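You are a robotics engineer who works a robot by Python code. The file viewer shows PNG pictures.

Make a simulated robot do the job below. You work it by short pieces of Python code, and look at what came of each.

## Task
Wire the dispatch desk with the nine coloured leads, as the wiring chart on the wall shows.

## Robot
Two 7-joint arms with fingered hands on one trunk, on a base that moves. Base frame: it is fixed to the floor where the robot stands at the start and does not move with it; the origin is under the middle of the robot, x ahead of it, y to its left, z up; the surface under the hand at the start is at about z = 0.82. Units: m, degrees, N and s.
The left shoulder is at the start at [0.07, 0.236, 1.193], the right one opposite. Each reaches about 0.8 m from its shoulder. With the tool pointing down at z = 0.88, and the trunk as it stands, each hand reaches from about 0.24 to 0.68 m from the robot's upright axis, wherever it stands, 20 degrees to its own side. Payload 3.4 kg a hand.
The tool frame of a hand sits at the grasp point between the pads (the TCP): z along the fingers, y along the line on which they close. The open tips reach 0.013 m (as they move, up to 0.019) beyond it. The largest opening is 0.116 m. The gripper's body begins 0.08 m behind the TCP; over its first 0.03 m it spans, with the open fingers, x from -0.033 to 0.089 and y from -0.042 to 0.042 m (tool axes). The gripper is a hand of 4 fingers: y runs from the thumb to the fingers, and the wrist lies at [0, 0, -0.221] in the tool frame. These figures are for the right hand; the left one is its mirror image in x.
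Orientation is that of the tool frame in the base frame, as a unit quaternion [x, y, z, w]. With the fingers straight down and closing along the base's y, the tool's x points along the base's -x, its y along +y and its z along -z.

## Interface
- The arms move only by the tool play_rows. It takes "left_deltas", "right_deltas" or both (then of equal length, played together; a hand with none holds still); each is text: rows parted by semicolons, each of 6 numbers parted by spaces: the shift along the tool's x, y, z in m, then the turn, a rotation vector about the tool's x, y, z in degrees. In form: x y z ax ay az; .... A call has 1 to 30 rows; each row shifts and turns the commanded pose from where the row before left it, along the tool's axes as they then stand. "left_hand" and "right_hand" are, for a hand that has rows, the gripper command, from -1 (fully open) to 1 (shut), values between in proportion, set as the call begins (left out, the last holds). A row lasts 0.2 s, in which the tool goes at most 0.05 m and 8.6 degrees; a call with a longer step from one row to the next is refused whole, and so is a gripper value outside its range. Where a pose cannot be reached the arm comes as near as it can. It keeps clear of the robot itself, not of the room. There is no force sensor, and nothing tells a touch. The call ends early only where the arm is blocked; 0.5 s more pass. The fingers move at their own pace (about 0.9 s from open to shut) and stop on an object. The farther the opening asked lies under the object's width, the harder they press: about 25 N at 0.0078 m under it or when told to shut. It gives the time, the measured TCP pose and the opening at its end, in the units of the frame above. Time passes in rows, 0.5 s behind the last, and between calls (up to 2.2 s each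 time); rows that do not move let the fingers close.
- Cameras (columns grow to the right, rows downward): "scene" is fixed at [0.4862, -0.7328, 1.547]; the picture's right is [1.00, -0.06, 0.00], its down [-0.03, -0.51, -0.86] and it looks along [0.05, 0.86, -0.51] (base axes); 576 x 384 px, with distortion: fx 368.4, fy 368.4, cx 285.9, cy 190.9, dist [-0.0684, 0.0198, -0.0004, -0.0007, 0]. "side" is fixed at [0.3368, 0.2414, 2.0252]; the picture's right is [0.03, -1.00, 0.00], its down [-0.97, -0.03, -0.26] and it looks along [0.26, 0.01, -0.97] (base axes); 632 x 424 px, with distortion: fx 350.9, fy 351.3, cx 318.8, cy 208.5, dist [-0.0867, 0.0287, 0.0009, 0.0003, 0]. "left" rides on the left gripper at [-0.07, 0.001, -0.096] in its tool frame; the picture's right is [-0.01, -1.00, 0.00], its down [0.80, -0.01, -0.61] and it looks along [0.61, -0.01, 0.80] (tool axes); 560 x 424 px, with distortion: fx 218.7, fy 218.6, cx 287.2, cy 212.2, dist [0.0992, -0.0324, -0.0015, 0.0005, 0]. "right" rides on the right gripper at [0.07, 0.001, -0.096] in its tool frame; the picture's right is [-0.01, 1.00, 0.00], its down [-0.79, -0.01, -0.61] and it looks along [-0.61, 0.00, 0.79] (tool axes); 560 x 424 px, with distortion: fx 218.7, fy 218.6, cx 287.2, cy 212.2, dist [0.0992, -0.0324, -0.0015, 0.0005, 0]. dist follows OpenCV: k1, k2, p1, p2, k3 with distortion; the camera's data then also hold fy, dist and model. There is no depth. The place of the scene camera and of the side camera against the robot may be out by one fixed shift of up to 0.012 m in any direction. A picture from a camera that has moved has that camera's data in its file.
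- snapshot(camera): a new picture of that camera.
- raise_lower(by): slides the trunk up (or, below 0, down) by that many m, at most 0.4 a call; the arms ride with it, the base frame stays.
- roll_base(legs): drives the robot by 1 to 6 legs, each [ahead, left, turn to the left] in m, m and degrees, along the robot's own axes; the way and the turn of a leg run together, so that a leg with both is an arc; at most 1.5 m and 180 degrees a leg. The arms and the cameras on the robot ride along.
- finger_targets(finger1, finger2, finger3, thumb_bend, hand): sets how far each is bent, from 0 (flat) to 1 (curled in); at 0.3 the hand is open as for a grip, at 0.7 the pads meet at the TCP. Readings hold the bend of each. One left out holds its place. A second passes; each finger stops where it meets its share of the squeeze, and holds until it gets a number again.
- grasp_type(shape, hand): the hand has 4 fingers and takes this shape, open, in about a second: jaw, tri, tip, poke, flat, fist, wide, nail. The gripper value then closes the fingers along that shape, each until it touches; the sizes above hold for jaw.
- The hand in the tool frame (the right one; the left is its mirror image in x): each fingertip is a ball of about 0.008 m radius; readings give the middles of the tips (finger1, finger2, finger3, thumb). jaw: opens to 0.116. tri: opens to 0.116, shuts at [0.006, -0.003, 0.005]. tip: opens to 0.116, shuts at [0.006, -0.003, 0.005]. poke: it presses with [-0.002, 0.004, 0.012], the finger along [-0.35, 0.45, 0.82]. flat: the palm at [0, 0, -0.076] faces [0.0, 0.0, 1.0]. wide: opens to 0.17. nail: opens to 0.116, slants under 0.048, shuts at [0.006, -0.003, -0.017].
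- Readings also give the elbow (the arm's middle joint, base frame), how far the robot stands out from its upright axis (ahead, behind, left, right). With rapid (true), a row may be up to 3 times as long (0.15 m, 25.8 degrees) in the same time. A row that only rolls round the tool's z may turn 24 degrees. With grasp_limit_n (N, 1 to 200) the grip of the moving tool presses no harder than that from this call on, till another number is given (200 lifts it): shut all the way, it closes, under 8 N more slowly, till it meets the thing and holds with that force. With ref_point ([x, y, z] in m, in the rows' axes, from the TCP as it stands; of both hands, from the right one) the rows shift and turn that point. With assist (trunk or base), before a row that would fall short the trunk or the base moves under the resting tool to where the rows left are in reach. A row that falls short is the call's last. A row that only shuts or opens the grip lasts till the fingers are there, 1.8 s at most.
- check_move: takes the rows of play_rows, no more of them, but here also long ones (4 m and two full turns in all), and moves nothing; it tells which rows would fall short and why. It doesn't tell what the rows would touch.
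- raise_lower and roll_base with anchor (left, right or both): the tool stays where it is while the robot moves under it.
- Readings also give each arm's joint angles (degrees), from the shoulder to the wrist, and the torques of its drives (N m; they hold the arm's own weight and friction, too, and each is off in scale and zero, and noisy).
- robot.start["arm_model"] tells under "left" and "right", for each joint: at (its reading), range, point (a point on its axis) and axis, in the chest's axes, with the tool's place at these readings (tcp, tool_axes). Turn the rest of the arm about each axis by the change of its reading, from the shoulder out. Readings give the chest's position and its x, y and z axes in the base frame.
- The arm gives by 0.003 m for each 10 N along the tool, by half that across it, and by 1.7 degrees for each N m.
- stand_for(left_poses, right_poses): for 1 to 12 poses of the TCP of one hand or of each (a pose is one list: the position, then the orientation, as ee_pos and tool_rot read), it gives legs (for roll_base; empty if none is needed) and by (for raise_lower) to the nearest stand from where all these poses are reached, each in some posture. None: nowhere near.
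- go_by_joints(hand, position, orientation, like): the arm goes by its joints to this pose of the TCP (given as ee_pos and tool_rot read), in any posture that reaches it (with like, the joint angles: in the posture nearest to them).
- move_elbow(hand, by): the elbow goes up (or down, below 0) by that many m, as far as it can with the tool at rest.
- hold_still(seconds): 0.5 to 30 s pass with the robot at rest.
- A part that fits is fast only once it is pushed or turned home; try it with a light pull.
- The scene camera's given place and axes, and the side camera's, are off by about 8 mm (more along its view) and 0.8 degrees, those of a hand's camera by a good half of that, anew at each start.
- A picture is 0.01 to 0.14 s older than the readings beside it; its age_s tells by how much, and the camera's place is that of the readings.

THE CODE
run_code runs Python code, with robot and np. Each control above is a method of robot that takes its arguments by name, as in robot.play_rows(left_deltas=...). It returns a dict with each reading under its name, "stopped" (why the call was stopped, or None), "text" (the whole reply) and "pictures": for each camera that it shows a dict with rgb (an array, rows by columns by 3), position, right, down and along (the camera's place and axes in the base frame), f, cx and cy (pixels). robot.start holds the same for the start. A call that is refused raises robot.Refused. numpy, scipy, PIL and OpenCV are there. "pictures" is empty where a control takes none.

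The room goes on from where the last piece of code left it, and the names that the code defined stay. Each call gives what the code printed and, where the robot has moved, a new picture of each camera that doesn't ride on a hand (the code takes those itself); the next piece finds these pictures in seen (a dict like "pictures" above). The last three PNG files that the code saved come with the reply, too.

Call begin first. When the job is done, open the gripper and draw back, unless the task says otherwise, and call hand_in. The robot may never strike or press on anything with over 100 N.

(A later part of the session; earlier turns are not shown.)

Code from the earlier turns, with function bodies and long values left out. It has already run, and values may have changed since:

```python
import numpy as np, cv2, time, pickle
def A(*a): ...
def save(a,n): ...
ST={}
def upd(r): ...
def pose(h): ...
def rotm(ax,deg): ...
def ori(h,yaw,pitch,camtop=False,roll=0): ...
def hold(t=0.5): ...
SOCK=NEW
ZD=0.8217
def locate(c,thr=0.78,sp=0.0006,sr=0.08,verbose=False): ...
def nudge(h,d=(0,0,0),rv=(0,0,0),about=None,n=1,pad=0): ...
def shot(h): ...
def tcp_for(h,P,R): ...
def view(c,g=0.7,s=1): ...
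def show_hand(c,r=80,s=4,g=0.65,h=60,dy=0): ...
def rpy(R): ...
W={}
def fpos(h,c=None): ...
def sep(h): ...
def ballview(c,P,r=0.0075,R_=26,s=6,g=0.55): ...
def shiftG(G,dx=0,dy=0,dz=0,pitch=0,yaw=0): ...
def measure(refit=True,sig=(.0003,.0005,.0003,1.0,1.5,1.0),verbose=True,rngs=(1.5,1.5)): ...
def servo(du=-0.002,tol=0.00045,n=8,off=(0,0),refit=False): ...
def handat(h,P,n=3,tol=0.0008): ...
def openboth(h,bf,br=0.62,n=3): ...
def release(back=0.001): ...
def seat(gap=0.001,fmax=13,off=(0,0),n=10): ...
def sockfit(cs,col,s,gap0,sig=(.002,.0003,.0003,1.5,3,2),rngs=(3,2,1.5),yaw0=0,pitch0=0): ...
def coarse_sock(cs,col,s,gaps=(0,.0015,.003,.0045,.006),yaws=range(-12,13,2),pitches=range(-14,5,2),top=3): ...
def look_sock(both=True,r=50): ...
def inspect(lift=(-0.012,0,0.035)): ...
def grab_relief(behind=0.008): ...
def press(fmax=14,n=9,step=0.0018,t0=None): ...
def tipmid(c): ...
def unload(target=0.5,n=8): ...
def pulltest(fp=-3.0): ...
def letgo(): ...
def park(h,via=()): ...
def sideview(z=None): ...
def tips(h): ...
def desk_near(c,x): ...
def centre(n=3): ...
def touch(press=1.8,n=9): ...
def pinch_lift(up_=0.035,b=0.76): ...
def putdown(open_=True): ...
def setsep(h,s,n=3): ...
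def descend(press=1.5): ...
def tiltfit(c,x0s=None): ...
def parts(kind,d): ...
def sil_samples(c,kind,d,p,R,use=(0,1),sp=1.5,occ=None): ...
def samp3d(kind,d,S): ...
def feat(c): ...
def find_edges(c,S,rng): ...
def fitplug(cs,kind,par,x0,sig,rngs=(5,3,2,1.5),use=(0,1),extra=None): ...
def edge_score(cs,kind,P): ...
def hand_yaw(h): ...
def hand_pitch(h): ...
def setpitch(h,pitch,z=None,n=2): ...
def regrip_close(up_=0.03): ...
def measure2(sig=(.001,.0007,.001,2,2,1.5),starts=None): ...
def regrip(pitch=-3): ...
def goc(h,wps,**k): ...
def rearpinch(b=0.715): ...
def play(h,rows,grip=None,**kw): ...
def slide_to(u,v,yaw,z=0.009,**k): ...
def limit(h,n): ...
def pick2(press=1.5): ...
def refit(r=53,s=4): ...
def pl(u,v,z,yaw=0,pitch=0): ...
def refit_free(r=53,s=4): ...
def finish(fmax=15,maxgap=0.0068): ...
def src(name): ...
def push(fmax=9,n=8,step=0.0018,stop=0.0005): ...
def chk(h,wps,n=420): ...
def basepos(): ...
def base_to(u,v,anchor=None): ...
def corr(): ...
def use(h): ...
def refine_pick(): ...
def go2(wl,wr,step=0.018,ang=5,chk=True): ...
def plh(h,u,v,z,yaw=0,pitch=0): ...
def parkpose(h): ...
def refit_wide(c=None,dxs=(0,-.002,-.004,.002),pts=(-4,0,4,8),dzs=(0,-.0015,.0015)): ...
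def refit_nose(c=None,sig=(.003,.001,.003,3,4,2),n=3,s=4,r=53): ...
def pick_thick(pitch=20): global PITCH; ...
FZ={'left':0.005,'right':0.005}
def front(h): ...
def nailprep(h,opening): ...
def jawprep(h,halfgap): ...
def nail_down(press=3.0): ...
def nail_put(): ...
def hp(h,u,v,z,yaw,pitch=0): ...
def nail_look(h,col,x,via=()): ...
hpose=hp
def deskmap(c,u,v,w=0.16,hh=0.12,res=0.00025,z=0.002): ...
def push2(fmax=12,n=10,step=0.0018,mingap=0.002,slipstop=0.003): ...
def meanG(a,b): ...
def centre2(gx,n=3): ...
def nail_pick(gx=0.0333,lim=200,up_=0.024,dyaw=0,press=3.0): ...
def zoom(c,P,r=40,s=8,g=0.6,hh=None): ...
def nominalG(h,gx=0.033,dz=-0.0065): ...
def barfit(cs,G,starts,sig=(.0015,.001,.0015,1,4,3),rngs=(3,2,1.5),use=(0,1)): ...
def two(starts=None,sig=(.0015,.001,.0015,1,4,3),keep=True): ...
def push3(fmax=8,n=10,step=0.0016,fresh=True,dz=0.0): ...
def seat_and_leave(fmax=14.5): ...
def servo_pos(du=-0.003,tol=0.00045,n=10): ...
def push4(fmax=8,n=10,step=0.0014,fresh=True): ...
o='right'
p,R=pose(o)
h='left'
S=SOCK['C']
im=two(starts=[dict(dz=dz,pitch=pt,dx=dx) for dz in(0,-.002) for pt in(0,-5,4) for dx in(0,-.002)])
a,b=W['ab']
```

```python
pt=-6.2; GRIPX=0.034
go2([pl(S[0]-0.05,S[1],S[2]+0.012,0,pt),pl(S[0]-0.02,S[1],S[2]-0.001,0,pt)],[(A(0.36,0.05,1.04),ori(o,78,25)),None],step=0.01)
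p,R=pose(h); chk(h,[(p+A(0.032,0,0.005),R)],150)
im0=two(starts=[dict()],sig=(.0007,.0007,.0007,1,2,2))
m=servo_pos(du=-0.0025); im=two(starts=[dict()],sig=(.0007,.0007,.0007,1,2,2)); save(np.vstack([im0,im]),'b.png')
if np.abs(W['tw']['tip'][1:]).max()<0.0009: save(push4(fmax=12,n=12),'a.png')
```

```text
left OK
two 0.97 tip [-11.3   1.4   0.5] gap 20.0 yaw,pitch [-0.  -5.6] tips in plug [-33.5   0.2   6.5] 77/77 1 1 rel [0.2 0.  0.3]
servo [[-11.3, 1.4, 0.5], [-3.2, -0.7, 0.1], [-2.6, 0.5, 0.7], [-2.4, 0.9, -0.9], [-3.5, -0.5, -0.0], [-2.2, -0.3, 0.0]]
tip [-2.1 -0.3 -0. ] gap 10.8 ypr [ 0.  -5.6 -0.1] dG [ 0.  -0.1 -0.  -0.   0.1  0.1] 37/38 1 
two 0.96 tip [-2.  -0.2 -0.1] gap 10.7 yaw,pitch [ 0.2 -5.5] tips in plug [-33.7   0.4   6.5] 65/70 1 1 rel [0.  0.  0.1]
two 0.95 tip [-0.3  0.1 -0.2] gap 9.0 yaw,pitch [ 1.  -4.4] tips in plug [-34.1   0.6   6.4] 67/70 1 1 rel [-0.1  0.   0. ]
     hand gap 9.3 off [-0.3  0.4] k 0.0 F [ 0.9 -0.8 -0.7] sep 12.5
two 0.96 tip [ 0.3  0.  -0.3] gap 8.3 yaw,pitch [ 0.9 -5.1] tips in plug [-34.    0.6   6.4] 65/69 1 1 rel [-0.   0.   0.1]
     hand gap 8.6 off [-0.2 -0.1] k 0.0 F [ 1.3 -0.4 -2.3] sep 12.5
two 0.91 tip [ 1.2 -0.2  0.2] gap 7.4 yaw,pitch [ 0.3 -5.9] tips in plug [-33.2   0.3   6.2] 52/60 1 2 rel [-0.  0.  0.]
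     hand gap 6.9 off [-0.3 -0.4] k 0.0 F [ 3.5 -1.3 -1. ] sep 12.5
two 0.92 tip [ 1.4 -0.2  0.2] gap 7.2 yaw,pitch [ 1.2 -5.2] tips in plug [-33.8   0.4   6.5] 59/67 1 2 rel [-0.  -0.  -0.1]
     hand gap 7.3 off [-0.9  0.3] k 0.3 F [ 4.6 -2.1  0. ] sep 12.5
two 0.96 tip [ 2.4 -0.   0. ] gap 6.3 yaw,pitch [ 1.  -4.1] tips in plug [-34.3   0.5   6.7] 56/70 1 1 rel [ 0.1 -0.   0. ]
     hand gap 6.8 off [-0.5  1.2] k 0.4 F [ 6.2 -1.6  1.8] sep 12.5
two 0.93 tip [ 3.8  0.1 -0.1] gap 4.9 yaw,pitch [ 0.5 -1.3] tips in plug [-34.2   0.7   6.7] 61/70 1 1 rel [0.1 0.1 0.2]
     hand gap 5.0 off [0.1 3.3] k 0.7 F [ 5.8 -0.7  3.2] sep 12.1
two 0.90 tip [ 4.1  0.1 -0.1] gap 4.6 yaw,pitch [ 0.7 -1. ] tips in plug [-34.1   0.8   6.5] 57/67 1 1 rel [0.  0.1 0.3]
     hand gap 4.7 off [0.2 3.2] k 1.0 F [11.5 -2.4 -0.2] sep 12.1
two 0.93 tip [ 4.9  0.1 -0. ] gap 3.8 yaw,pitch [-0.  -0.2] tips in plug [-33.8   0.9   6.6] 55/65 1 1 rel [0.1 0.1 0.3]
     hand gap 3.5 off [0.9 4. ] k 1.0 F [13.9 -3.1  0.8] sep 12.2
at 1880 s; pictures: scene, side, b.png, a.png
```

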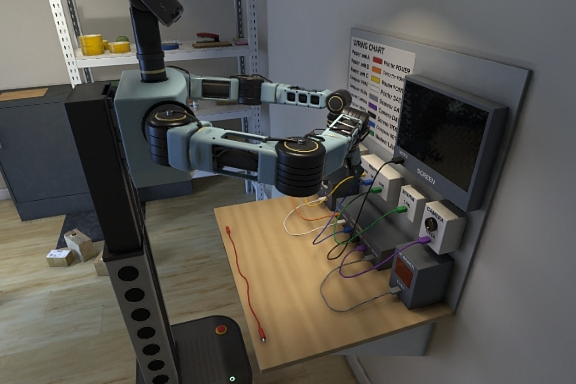

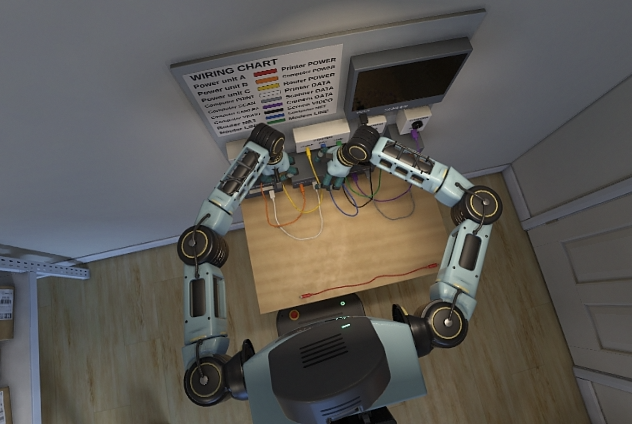

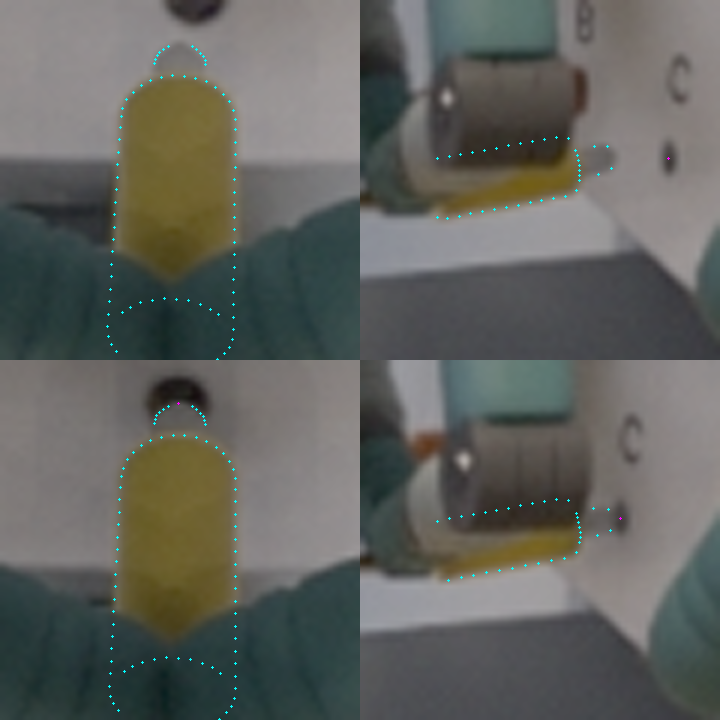

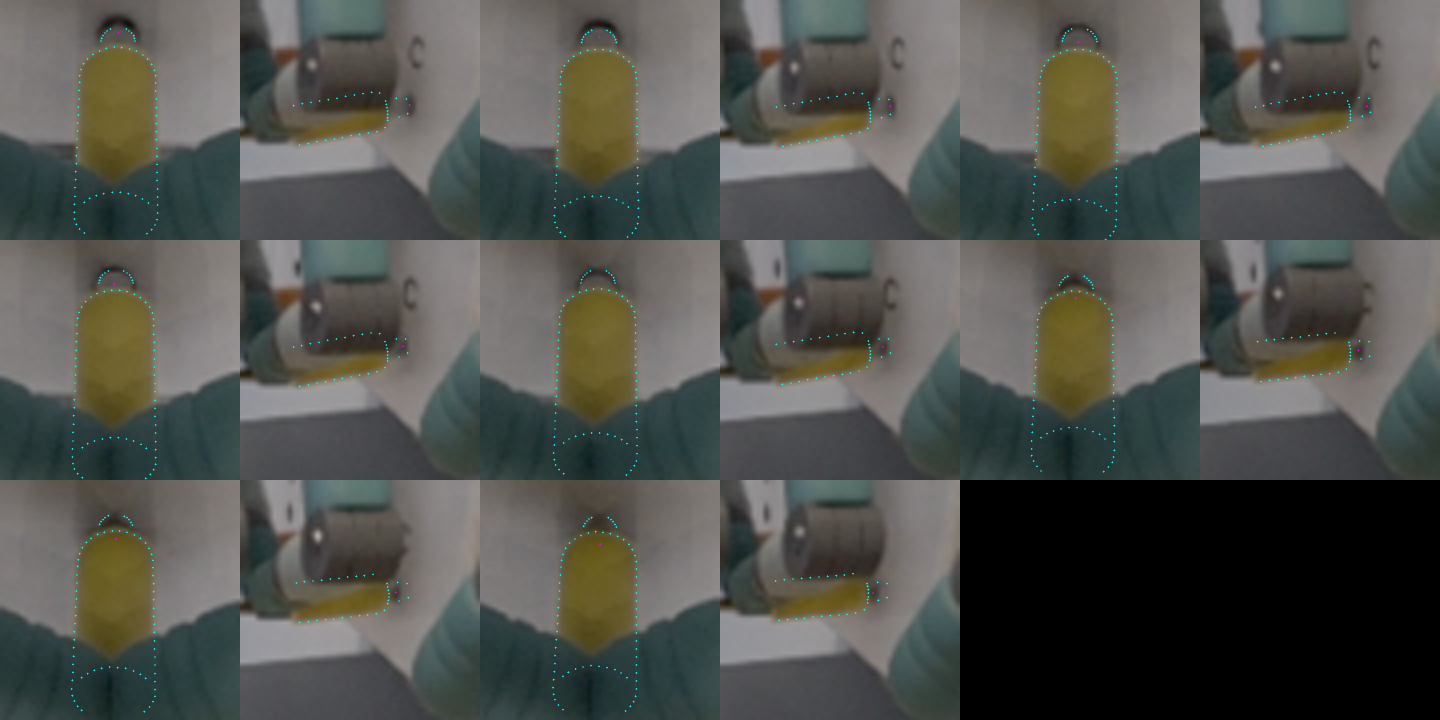

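```python
save(push4(fmax=20,n=7,fresh=False),'a.png')
if W['tw']['gap']<0.0008: save(seat_and_leave(fmax=17),'b.png')
```

```text
two 0.94 tip [7.3 0.2 0.2] gap 1.4 yaw,pitch [ 0.7 -1. ] tips in plug [-33.2   0.7   6.6] 52/64 1 1 rel [-0.   0.1  0.2]
     hand gap 0.6 off [0.2 3.6] k 1.0 F [11.5 -3.   1.4] sep 12.2
two 0.95 tip [8.  0.2 0.2] gap 0.7 yaw,pitch [ 0.6 -0.2] tips in plug [-33.4   0.8   6.7] 52/66 1 1 rel [0.1 0.  0.2]
     hand gap -0.1 off [0.3 4.4] k 1.0 F [12.2 -3.   0.7] sep 12.2
two 0.93 tip [8.6 0.2 0. ] gap 0.1 yaw,pitch [0.8 1.2] tips in plug [-34.1   0.7   7. ] 52/66 1 1 rel [ 0.2 -0.   0.2]
     hand gap -0.1 off [0.2 5.5] k 1.0 F [14.  -4.2  0.3] sep 12.2
  seat u -34.0 F 14.0
  seat u -34.0 F 13.9
  seat u -33.9 F 20.0
pull: u -34.0 -> -34.0 at F -4.2
pressed again: u -33.9 F 14.8
own view: gap -0.6 [ 0.  -2.7 -0.9] {'n': 66, 'good': 64, 'med': 0.2}
two views: gap -0.3 [-0.1  0.5 -0.9] {'n': 100, 'good': 88, 'med': 0.17}
at 1891 s; pictures: scene, side, a.png, b.png
```

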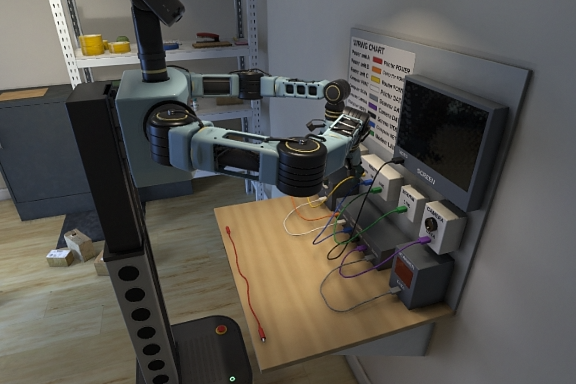

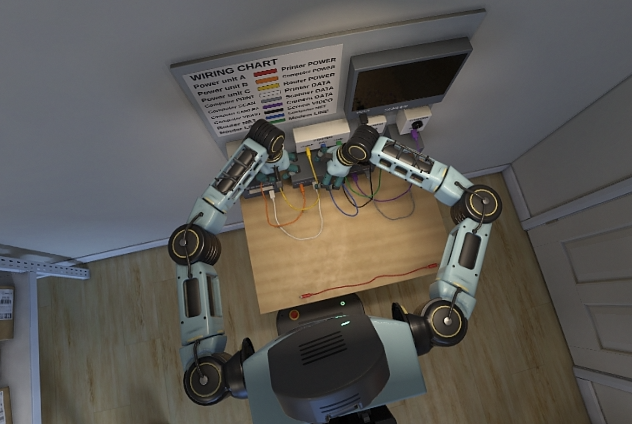

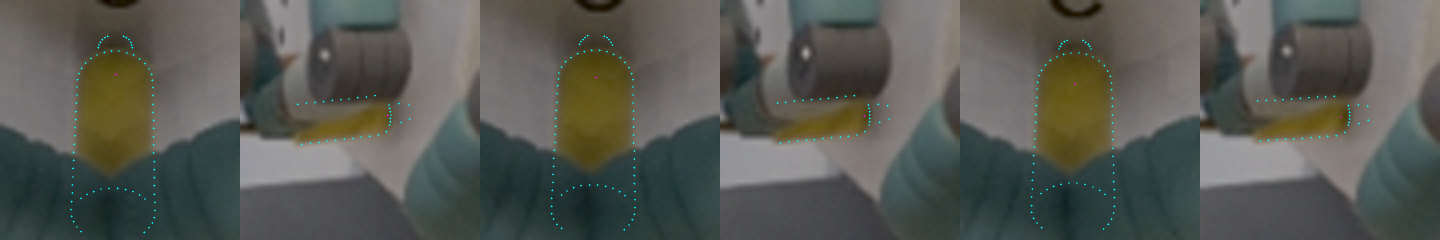

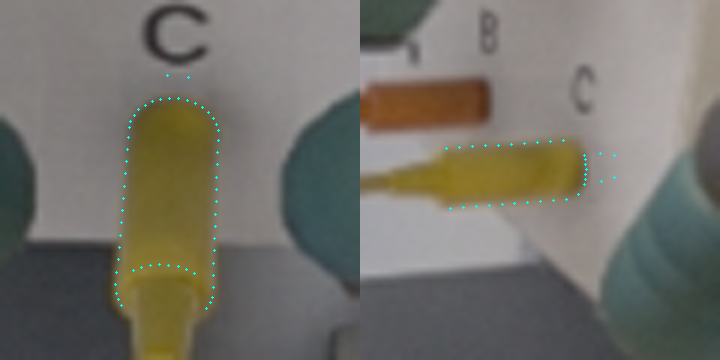

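```python
p,R=pose('left'); q,Q=pose('right')
go2([(p+A(-0.07,0.01,0.02),ori('left',0,0)),(A(0.25,0.40,1.06),ori('left',25,5))],[(q+A(-0.06,-0.01,0.015),Q),(A(0.24,-0.10,1.06),ori('right',20,10))],step=0.025,ang=6)
go2([None],[(A(0.22,-0.26,1.06),ori('right',-30,5))],step=0.03,ang=7)
base_to(-0.32,-0.03)
for h in('left','right'): nailprep(h,0.019)
im1=nail_look('right','red',A(0.029,-0.274,-90))
im2=nail_look('left','red',A(0.03,0.194,90))
save(np.vstack([im1,im2]),'a.png')
```

```text
base [-0.3248 -0.0369  0.    ]
refined 0.90 [  0.0286  -0.2729 -90.1036] {'n': 77, 'good': 71, 'med': 0.14}
refined 0.88 [ 0.0291  0.1918 90.139 ] {'n': 76, 'good': 70, 'med': 0.15}
at 1914 s; pictures: scene, side, a.png
```

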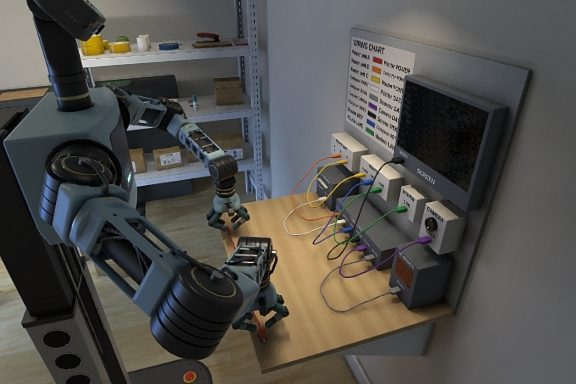

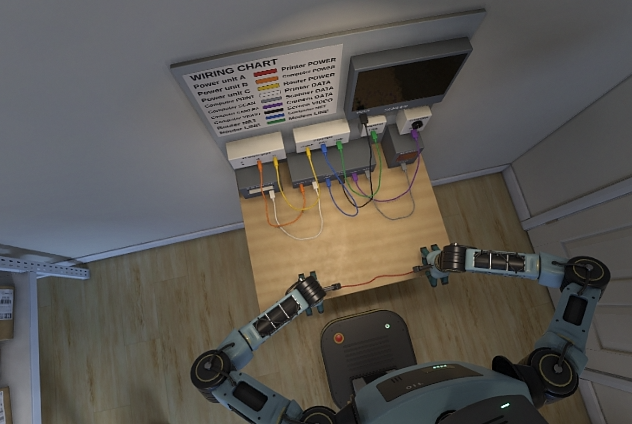

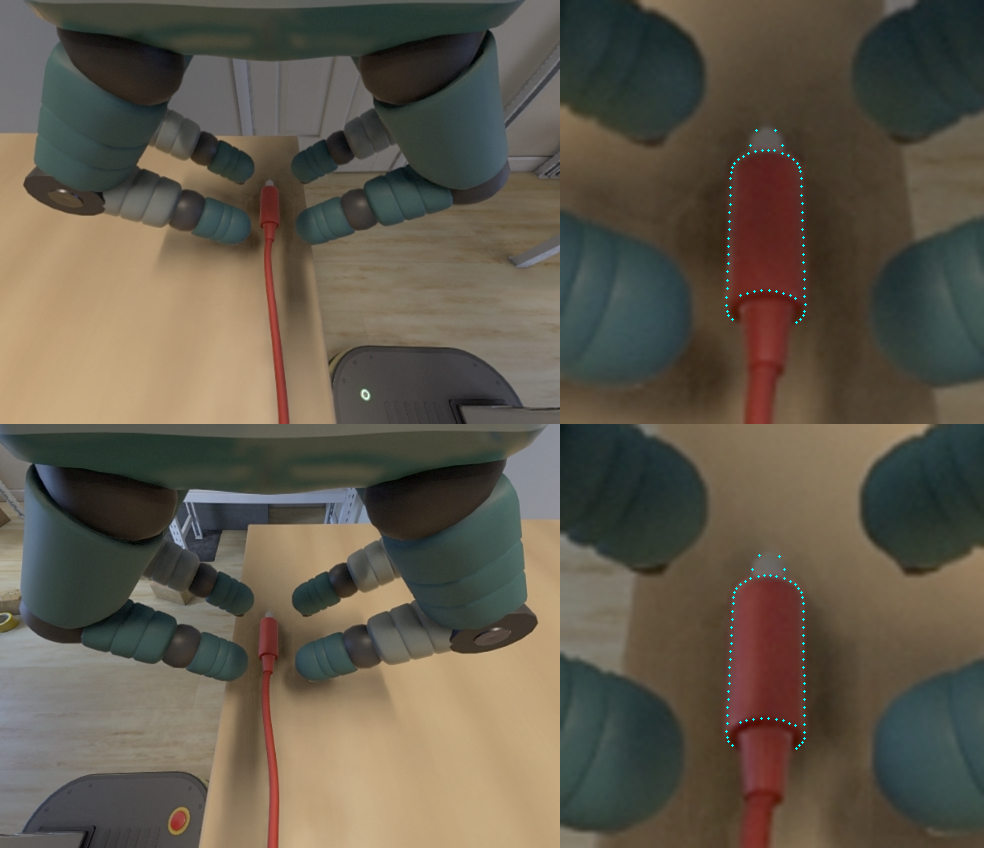

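```python
code='''
def nail_set(gx=0.0333,dyaw=0,press=3.0):
    h=W['h']; x=W['x'].copy(); a=rotm('z',x[2])[:,0]
    def gp(dz):
        R=ori(h,x[2]+dyaw,0); return tcp_for(h,A(x[0],x[1],ZD+0.0085+dz)-a*gx,R),R
    goc(h,[gp(0.02)],step=0.02); goc(h,[gp(0.003)],step=0.006); hold()
    centre2(gx,4); nail_down(press); centre2(gx,1); return show_hand(shot(h),60,4,h=60,dy=0)
'''
open('lib56.py','w').write(code); exec(code)
use('right'); i1=nail_set(dyaw=0); use('left'); i2=nail_set(dyaw=1)
save(np.hstack([i1,i2]),'a.png')
```

```text
centre: tips in plug [-33.4   0.8   5.9] yaw -89.4 0.75
touch: z 8.2 [ 1.5 -1.2 -4.7]
centre: tips in plug [-33.5   0.    2.4] yaw -90.1 0.81
centre: tips in plug [-34.4  -0.6   6.3] yaw 89.4 0.83
centre: tips in plug [-32.8  -0.4   4.2] yaw 89.4 0.75
touch: z 8.0 [ 0.9 -1.7 -4. ]
centre: tips in plug [-33.7  -1.    2.3] yaw 89.6 0.8
at 1926 s; pictures: scene, side, a.png
```

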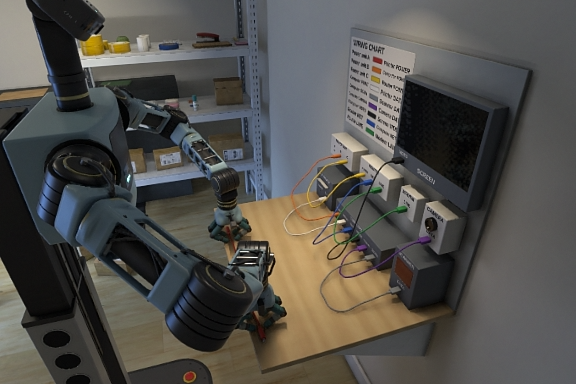

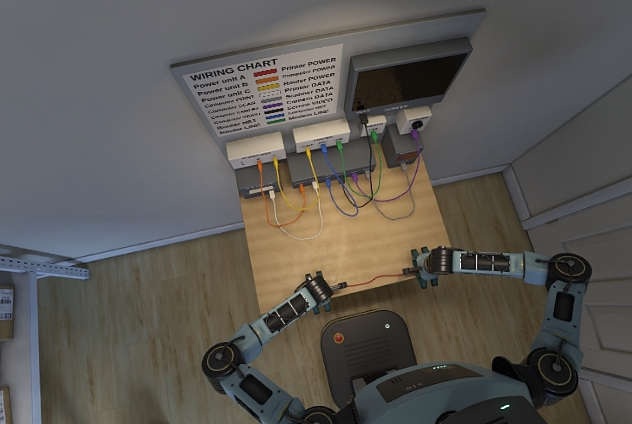

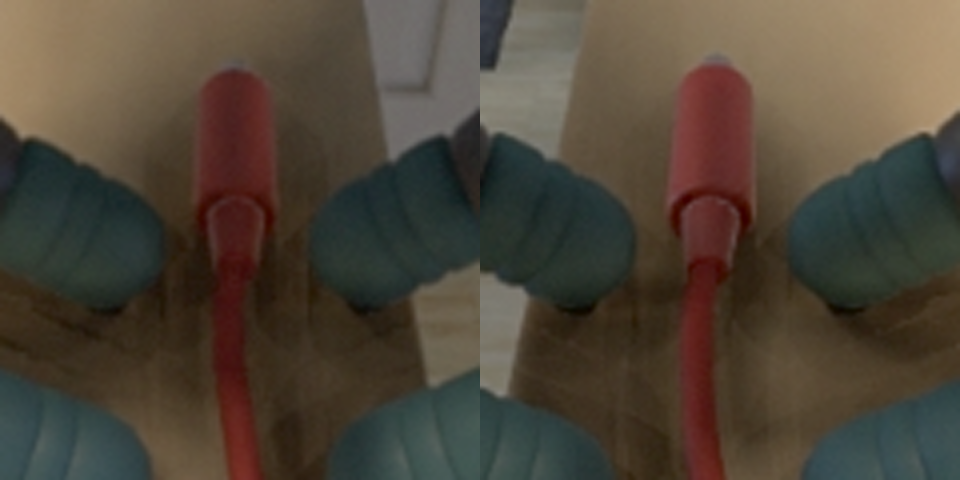

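```python
for h in('left','right'):
    play(h,[np.zeros(6)],grip=1,grasp_limit_n=200)
hold(1.0)
print([sep(h) for h in('left','right')])
def up(h,d):
    p,R=pose(h); return (p+A(*d),R)
go2([up('left',(0,0,0.024))],[up('right',(0,0,0.024))],step=0.008)
print([sep(h) for h in('left','right')])
a=locate(shot('left')); b=locate(shot('right'))
save(np.hstack([a['rgb'],b['rgb']]),'a.png')
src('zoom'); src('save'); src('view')
```

```text
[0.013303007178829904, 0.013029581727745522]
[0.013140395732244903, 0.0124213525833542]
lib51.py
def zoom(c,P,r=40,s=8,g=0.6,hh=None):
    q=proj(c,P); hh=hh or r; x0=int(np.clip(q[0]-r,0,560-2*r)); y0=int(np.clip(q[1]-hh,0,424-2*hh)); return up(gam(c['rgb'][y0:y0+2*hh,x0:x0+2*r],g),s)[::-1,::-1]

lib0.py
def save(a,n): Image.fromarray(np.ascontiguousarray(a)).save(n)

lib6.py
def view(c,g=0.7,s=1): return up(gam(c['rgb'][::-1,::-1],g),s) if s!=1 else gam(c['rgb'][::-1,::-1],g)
at 1931 s; pictures: scene, side, a.png
```

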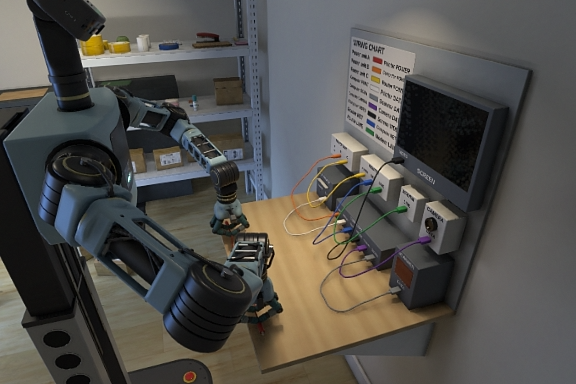

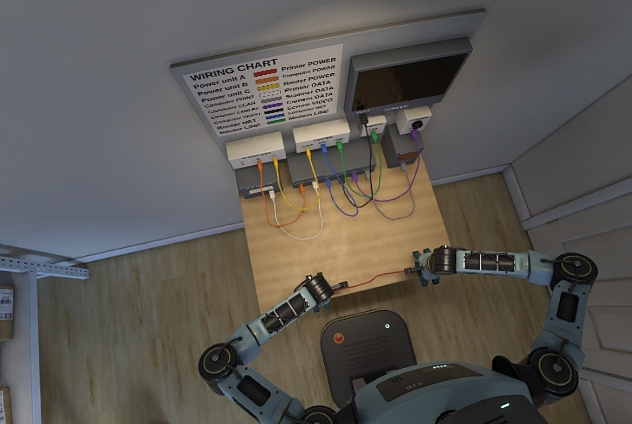

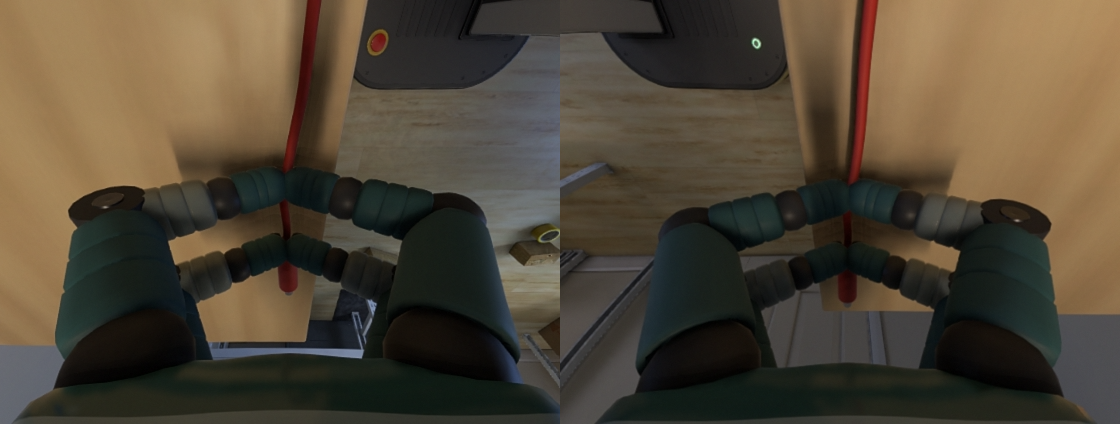

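```python
def up(a,s=2): return cv2.resize(a,None,fx=s,fy=s,interpolation=cv2.INTER_CUBIC)
def sh(h,d):
    p,R=pose(h); return (p+A(*d),R)
for h in('left','right'):
    use(h); W['G']=shiftG(nominalG(h,gx=0.035,dz=-0.006),pitch=-7); W['col']='red'
    print(h,pose(h)[0],rpy(pose(h)[1]),fpos(h,a if h=='left' else b))
save(np.hstack([zoom(a,fpos('left',a),r=60,s=5),zoom(b,fpos('right',b),r=60,s=5)]),'a.png')
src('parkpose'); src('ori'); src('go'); print(basepos())
```

```text
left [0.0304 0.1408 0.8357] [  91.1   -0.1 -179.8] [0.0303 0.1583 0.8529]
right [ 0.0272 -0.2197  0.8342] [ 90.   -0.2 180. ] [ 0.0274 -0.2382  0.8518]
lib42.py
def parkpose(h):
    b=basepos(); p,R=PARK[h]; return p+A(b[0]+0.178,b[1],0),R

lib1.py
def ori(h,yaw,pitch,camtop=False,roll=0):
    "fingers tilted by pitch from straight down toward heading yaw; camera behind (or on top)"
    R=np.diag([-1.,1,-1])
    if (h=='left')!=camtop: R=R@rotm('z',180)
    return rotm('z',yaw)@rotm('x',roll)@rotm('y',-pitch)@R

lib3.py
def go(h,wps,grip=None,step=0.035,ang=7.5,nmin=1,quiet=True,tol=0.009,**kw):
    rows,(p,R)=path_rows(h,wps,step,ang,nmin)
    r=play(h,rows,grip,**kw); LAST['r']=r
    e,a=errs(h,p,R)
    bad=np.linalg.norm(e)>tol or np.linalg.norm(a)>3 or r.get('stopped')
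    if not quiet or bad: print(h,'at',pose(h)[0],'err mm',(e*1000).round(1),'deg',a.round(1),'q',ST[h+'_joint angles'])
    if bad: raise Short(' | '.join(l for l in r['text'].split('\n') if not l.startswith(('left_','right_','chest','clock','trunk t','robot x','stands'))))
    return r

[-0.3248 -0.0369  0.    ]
at 1931 s; pictures: a.png
```

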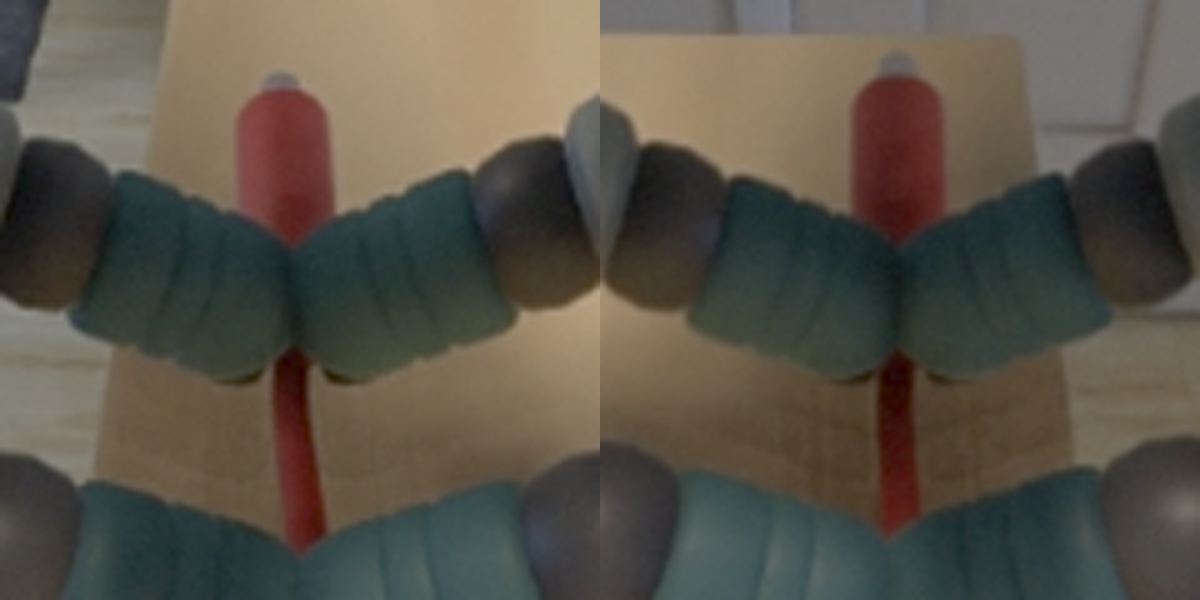

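```python
go2([plh('left',0.05,0.18,0.89,82,-7),plh('left',0.10,0.13,0.93,50,-7),plh('left',0.14,0.07,0.95,15,-7)],
    [plh('right',0.05,-0.26,0.89,-82,-7),plh('right',0.10,-0.21,0.93,-50,-7),plh('right',0.14,-0.15,0.95,-15,-7)],step=0.016,ang=4)
print([sep(h) for h in('left','right')])
a=locate(shot('left')); b=locate(shot('right'))
save(np.hstack([view(a),view(b)]),'a.png')
save(np.hstack([zoom(a,fpos('left',a),r=60,s=5),zoom(b,fpos('right',b),r=60,s=5)]),'b.png')
```

```text
[0.013140395732244903, 0.0124213525833542]
at 1936 s; pictures: scene, side, a.png, b.png
```

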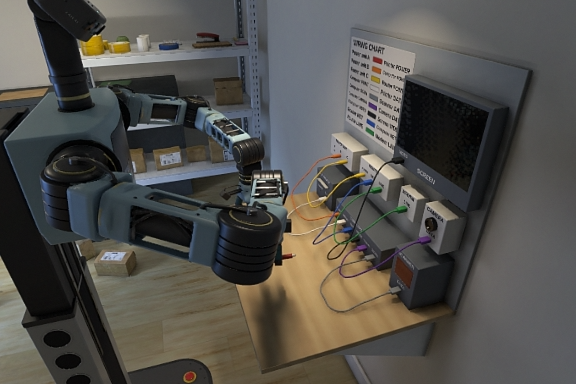

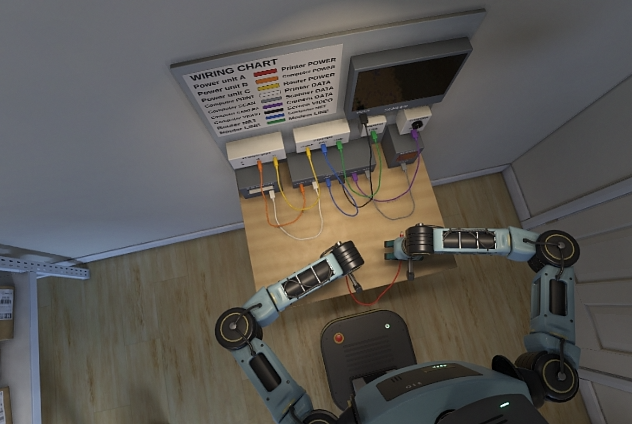

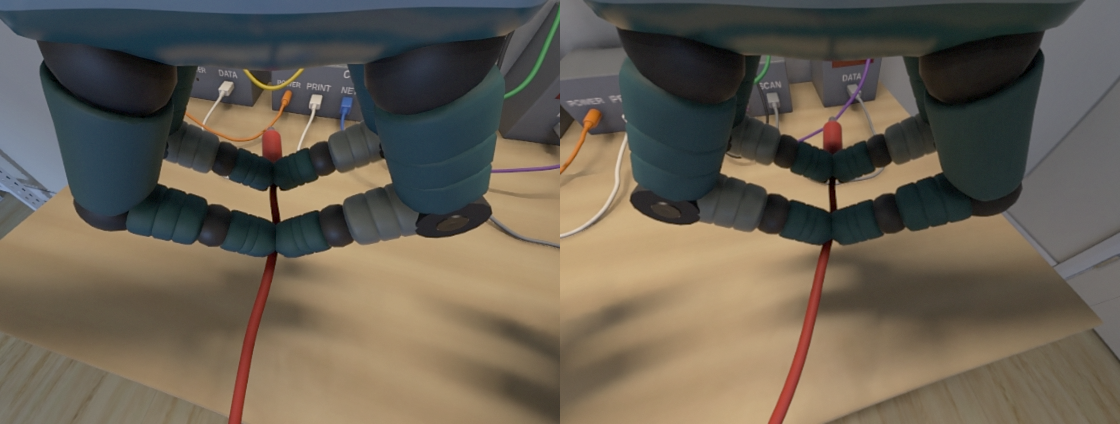

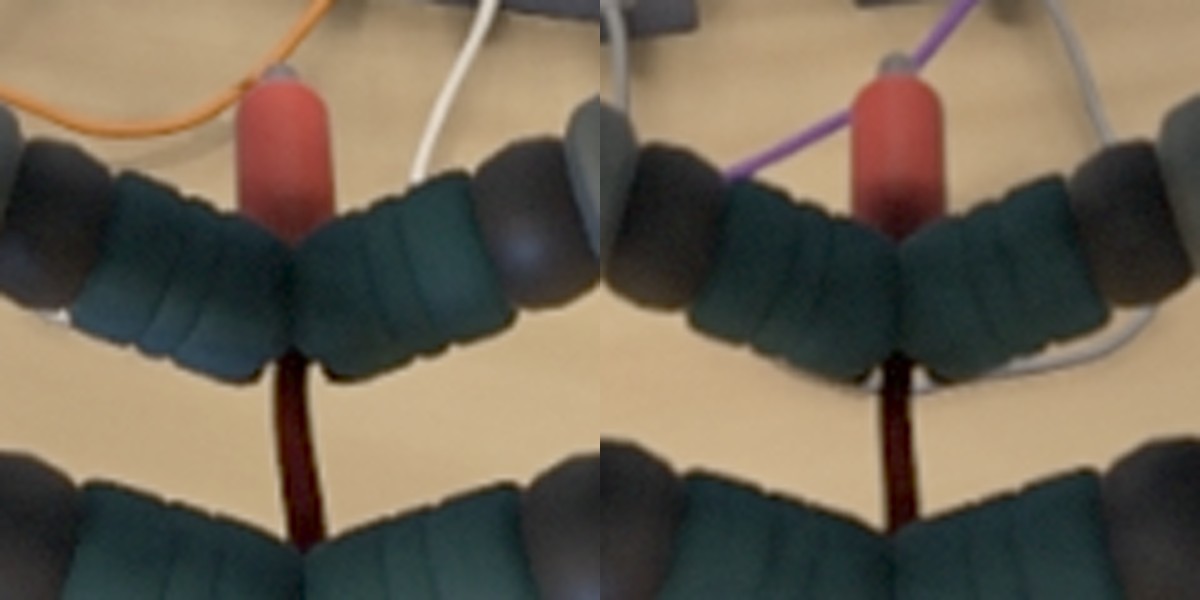

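```python
go2([plh('left',0.14,0.06,0.95,-10,-7)],[plh('right',0.14,-0.13,0.95,0,-7)],step=0.016,ang=4)
base_to(-0.325,0.37)
print([sep(h) for h in('left','right')])
a=locate(shot('left')); b=locate(shot('right'))
save(np.hstack([view(a),view(b)]),'a.png')
for h in('left','right'): print(h,pose(h)[0],ST[h+'_joint angles'])
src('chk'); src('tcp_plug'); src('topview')
```

```text
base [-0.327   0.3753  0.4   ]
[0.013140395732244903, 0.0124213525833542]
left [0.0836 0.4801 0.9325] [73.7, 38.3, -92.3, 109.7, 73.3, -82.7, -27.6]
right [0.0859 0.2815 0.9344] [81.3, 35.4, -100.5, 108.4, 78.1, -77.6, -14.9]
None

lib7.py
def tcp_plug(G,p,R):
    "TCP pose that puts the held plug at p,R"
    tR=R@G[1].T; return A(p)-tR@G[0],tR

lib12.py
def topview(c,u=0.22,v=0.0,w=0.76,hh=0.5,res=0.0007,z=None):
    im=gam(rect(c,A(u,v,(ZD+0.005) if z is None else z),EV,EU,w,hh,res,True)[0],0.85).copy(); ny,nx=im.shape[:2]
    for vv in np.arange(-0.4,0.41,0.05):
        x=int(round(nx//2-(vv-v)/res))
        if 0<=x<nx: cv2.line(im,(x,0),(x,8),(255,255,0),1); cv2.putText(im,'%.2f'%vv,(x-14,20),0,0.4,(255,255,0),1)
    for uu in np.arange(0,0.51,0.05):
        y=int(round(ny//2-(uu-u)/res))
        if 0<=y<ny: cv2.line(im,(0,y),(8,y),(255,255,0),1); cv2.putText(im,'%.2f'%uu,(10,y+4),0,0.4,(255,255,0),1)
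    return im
at 1942 s; pictures: scene, side, a.png
```

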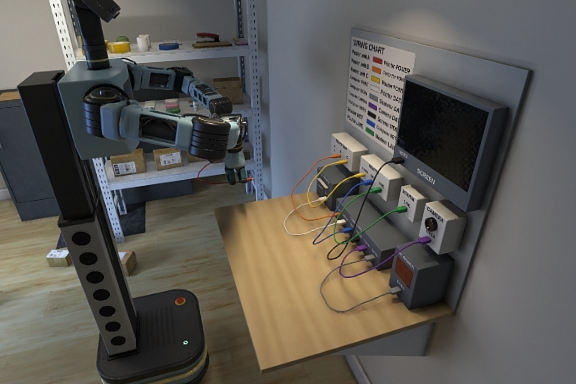

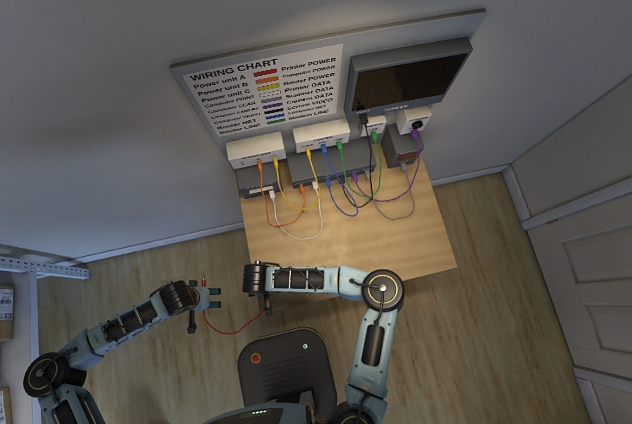

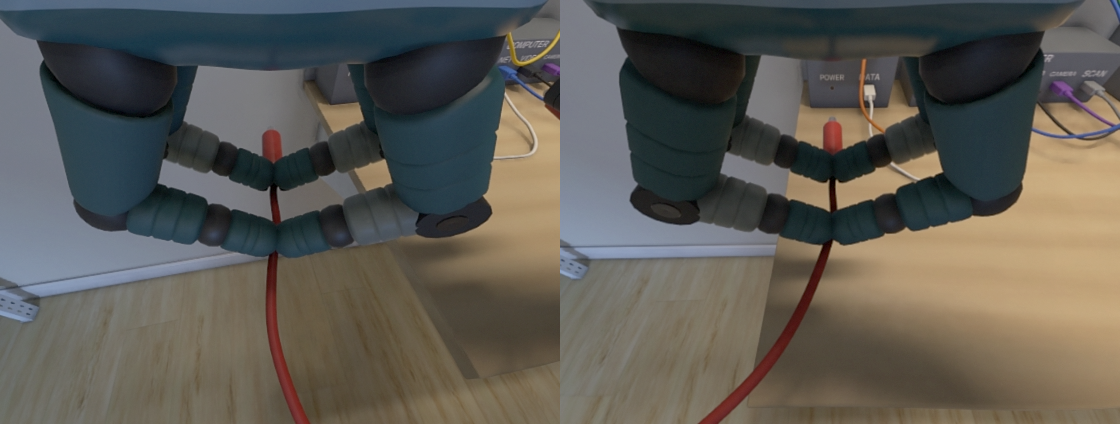

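```python
go2([plh('left',0.14,0.52,0.95,-30,-7)],[plh('right',0.13,0.34,0.95,0,-7)],step=0.016,ang=4)
base_to(-0.21,0.38)
print([sep(h) for h in('left','right')])
a=locate(shot('left')); b=locate(shot('right'))
save(np.hstack([view(a),view(b)]),'a.png')
for h in('left','right'): print(h,pose(h)[0],ST[h+'_joint angles'])
S=SOCK['ppow']
print(chk('right',[plh('right',S[0]-0.08,0.33,0.89,0,-7),plh('right',S[0]-0.04,0.29,S[2],0,-5),plh('right',S[0],S[1],S[2],0,-3)]))
print(chk('left',[hpose('left',0.31,0.48,0.89,-60,10),hpose('left',0.37,0.427,S[2]+0.006,-72,15)]))
```

```text
base [-0.2104  0.375   0.4   ]
[0.013140395732244903, 0.0124213525833542]
left [0.2098 0.5536 0.9347] [74.7, 49.5, -92.8, 111.6, 75.0, -80.4, -56.7]
right [0.193  0.3439 0.9336] [79.8, 25.3, -99.3, 104.5, 77.0, -78.9, -8.2]
right OK
None
left OK
None
at 1950 s; pictures: scene, side, a.png
```

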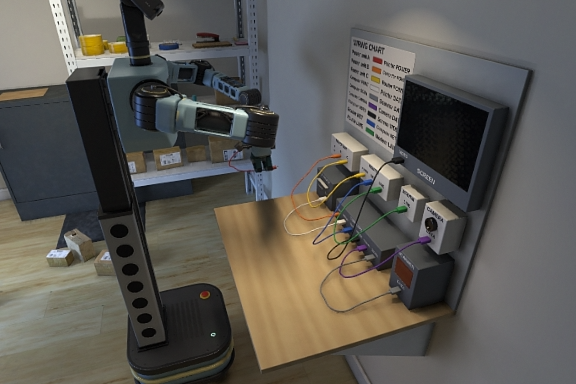

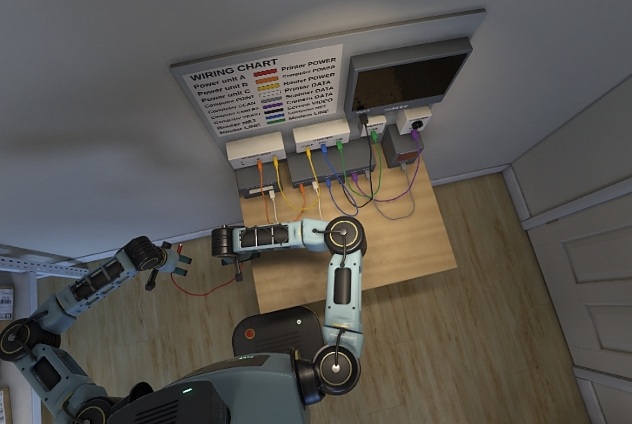

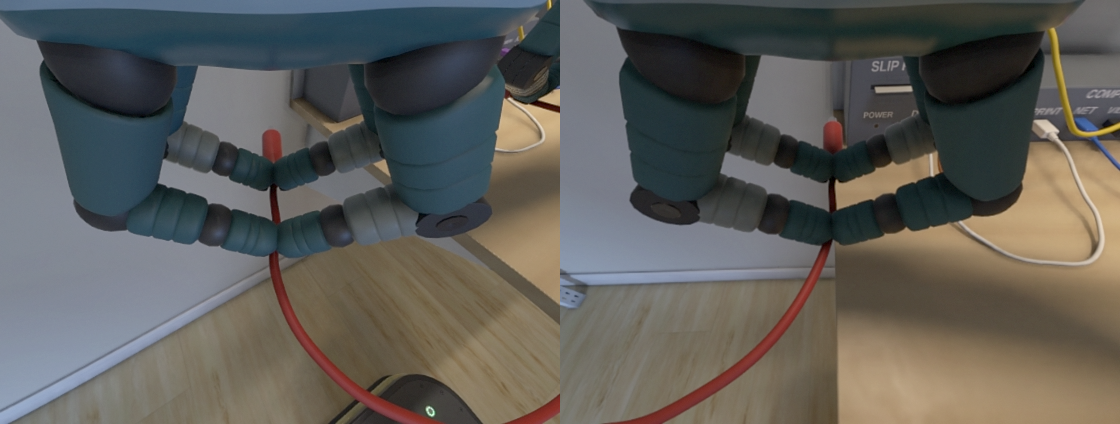

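```python
use('right'); W['s']='ppow'; W['col']='red'; GRIPX=0.034
go2([hpose('left',0.275,0.50,0.915,-50,7),hpose('left',0.315,0.469,0.882,-72,15)],
    [plh('right',0.30,0.335,0.905,0,-7),plh('right',0.33,0.325,0.872,0,-7)],step=0.012,ang=3.5)
print([sep(h) for h in('left','right')])
im=two(starts=[dict(dz=dz,pitch=pt,dx=dx) for dz in(0,-.002) for pt in(0,-5,4) for dx in(0,-.002)])
a,b=W['ab']
save(np.hstack([view(b),view(a)]),'a.png'); save(im,'b.png')
print(ST['right_elbow'] if 'right_elbow' in ST else ST.keys())
```

```text
[0.013309395177843356, 0.0124213525833542]
two 0.95 tip [-62.6  40.9  17.7] gap 71.2 yaw,pitch [-0.  -7.9] tips in plug [-35.3   0.6   6.6] 94/98 2 0 rel [ 0.3 -0.1  0.6]
[0.4692, 0.2075, 1.1814]
at 1954 s; pictures: scene, side, a.png, b.png
```

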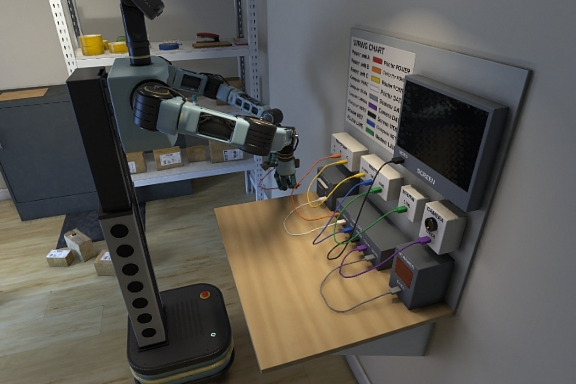

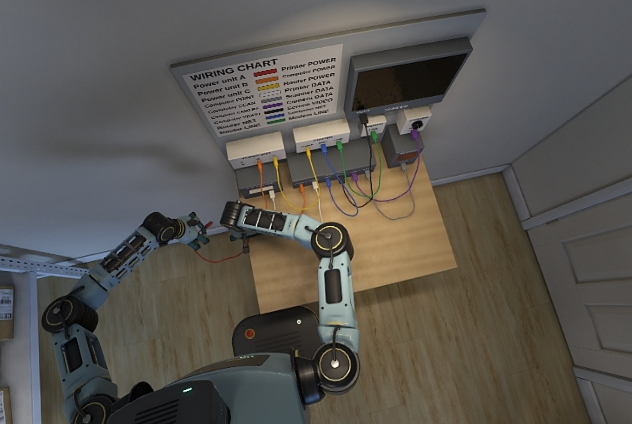

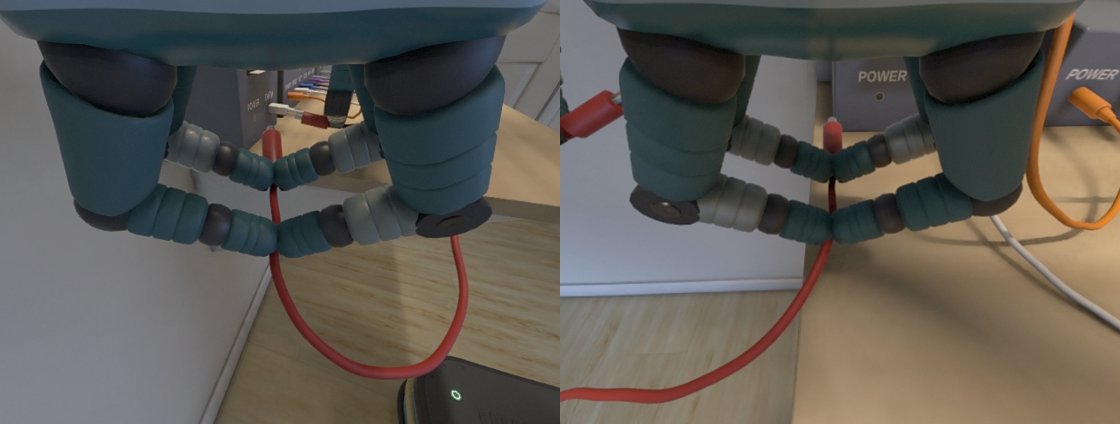

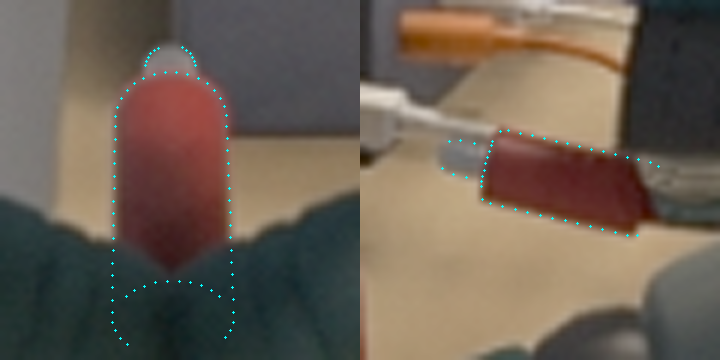

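```python
S=SOCK['ppow']
go2([hpose('left',0.335,0.455,0.876,-72,15),hpose('left',0.358,0.43,0.868,-72,15)],
    [pl(0.352,0.30,0.862,0,-6),pl(S[0]-0.022,S[1],S[2]-0.001,0,-4)],step=0.008,ang=3)
print([sep(h) for h in('left','right')])
im=two(starts=[dict()],sig=(.0007,.0007,.0007,1,2,2))
a,b=W['ab']
save(np.hstack([view(b),view(a)]),'a.png'); save(im,'b.png')
```

```text
[0.013309395177843356, 0.0124213525833542]
two 0.85 tip [-12.1   1.8  -2.4] gap 20.8 yaw,pitch [ 0.1 -4. ] tips in plug [-35.    0.6   6. ] 73/93 1 0 rel [ 0.2 -0.1  0.5]
at 1957 s; pictures: scene, side, a.png, b.png
```

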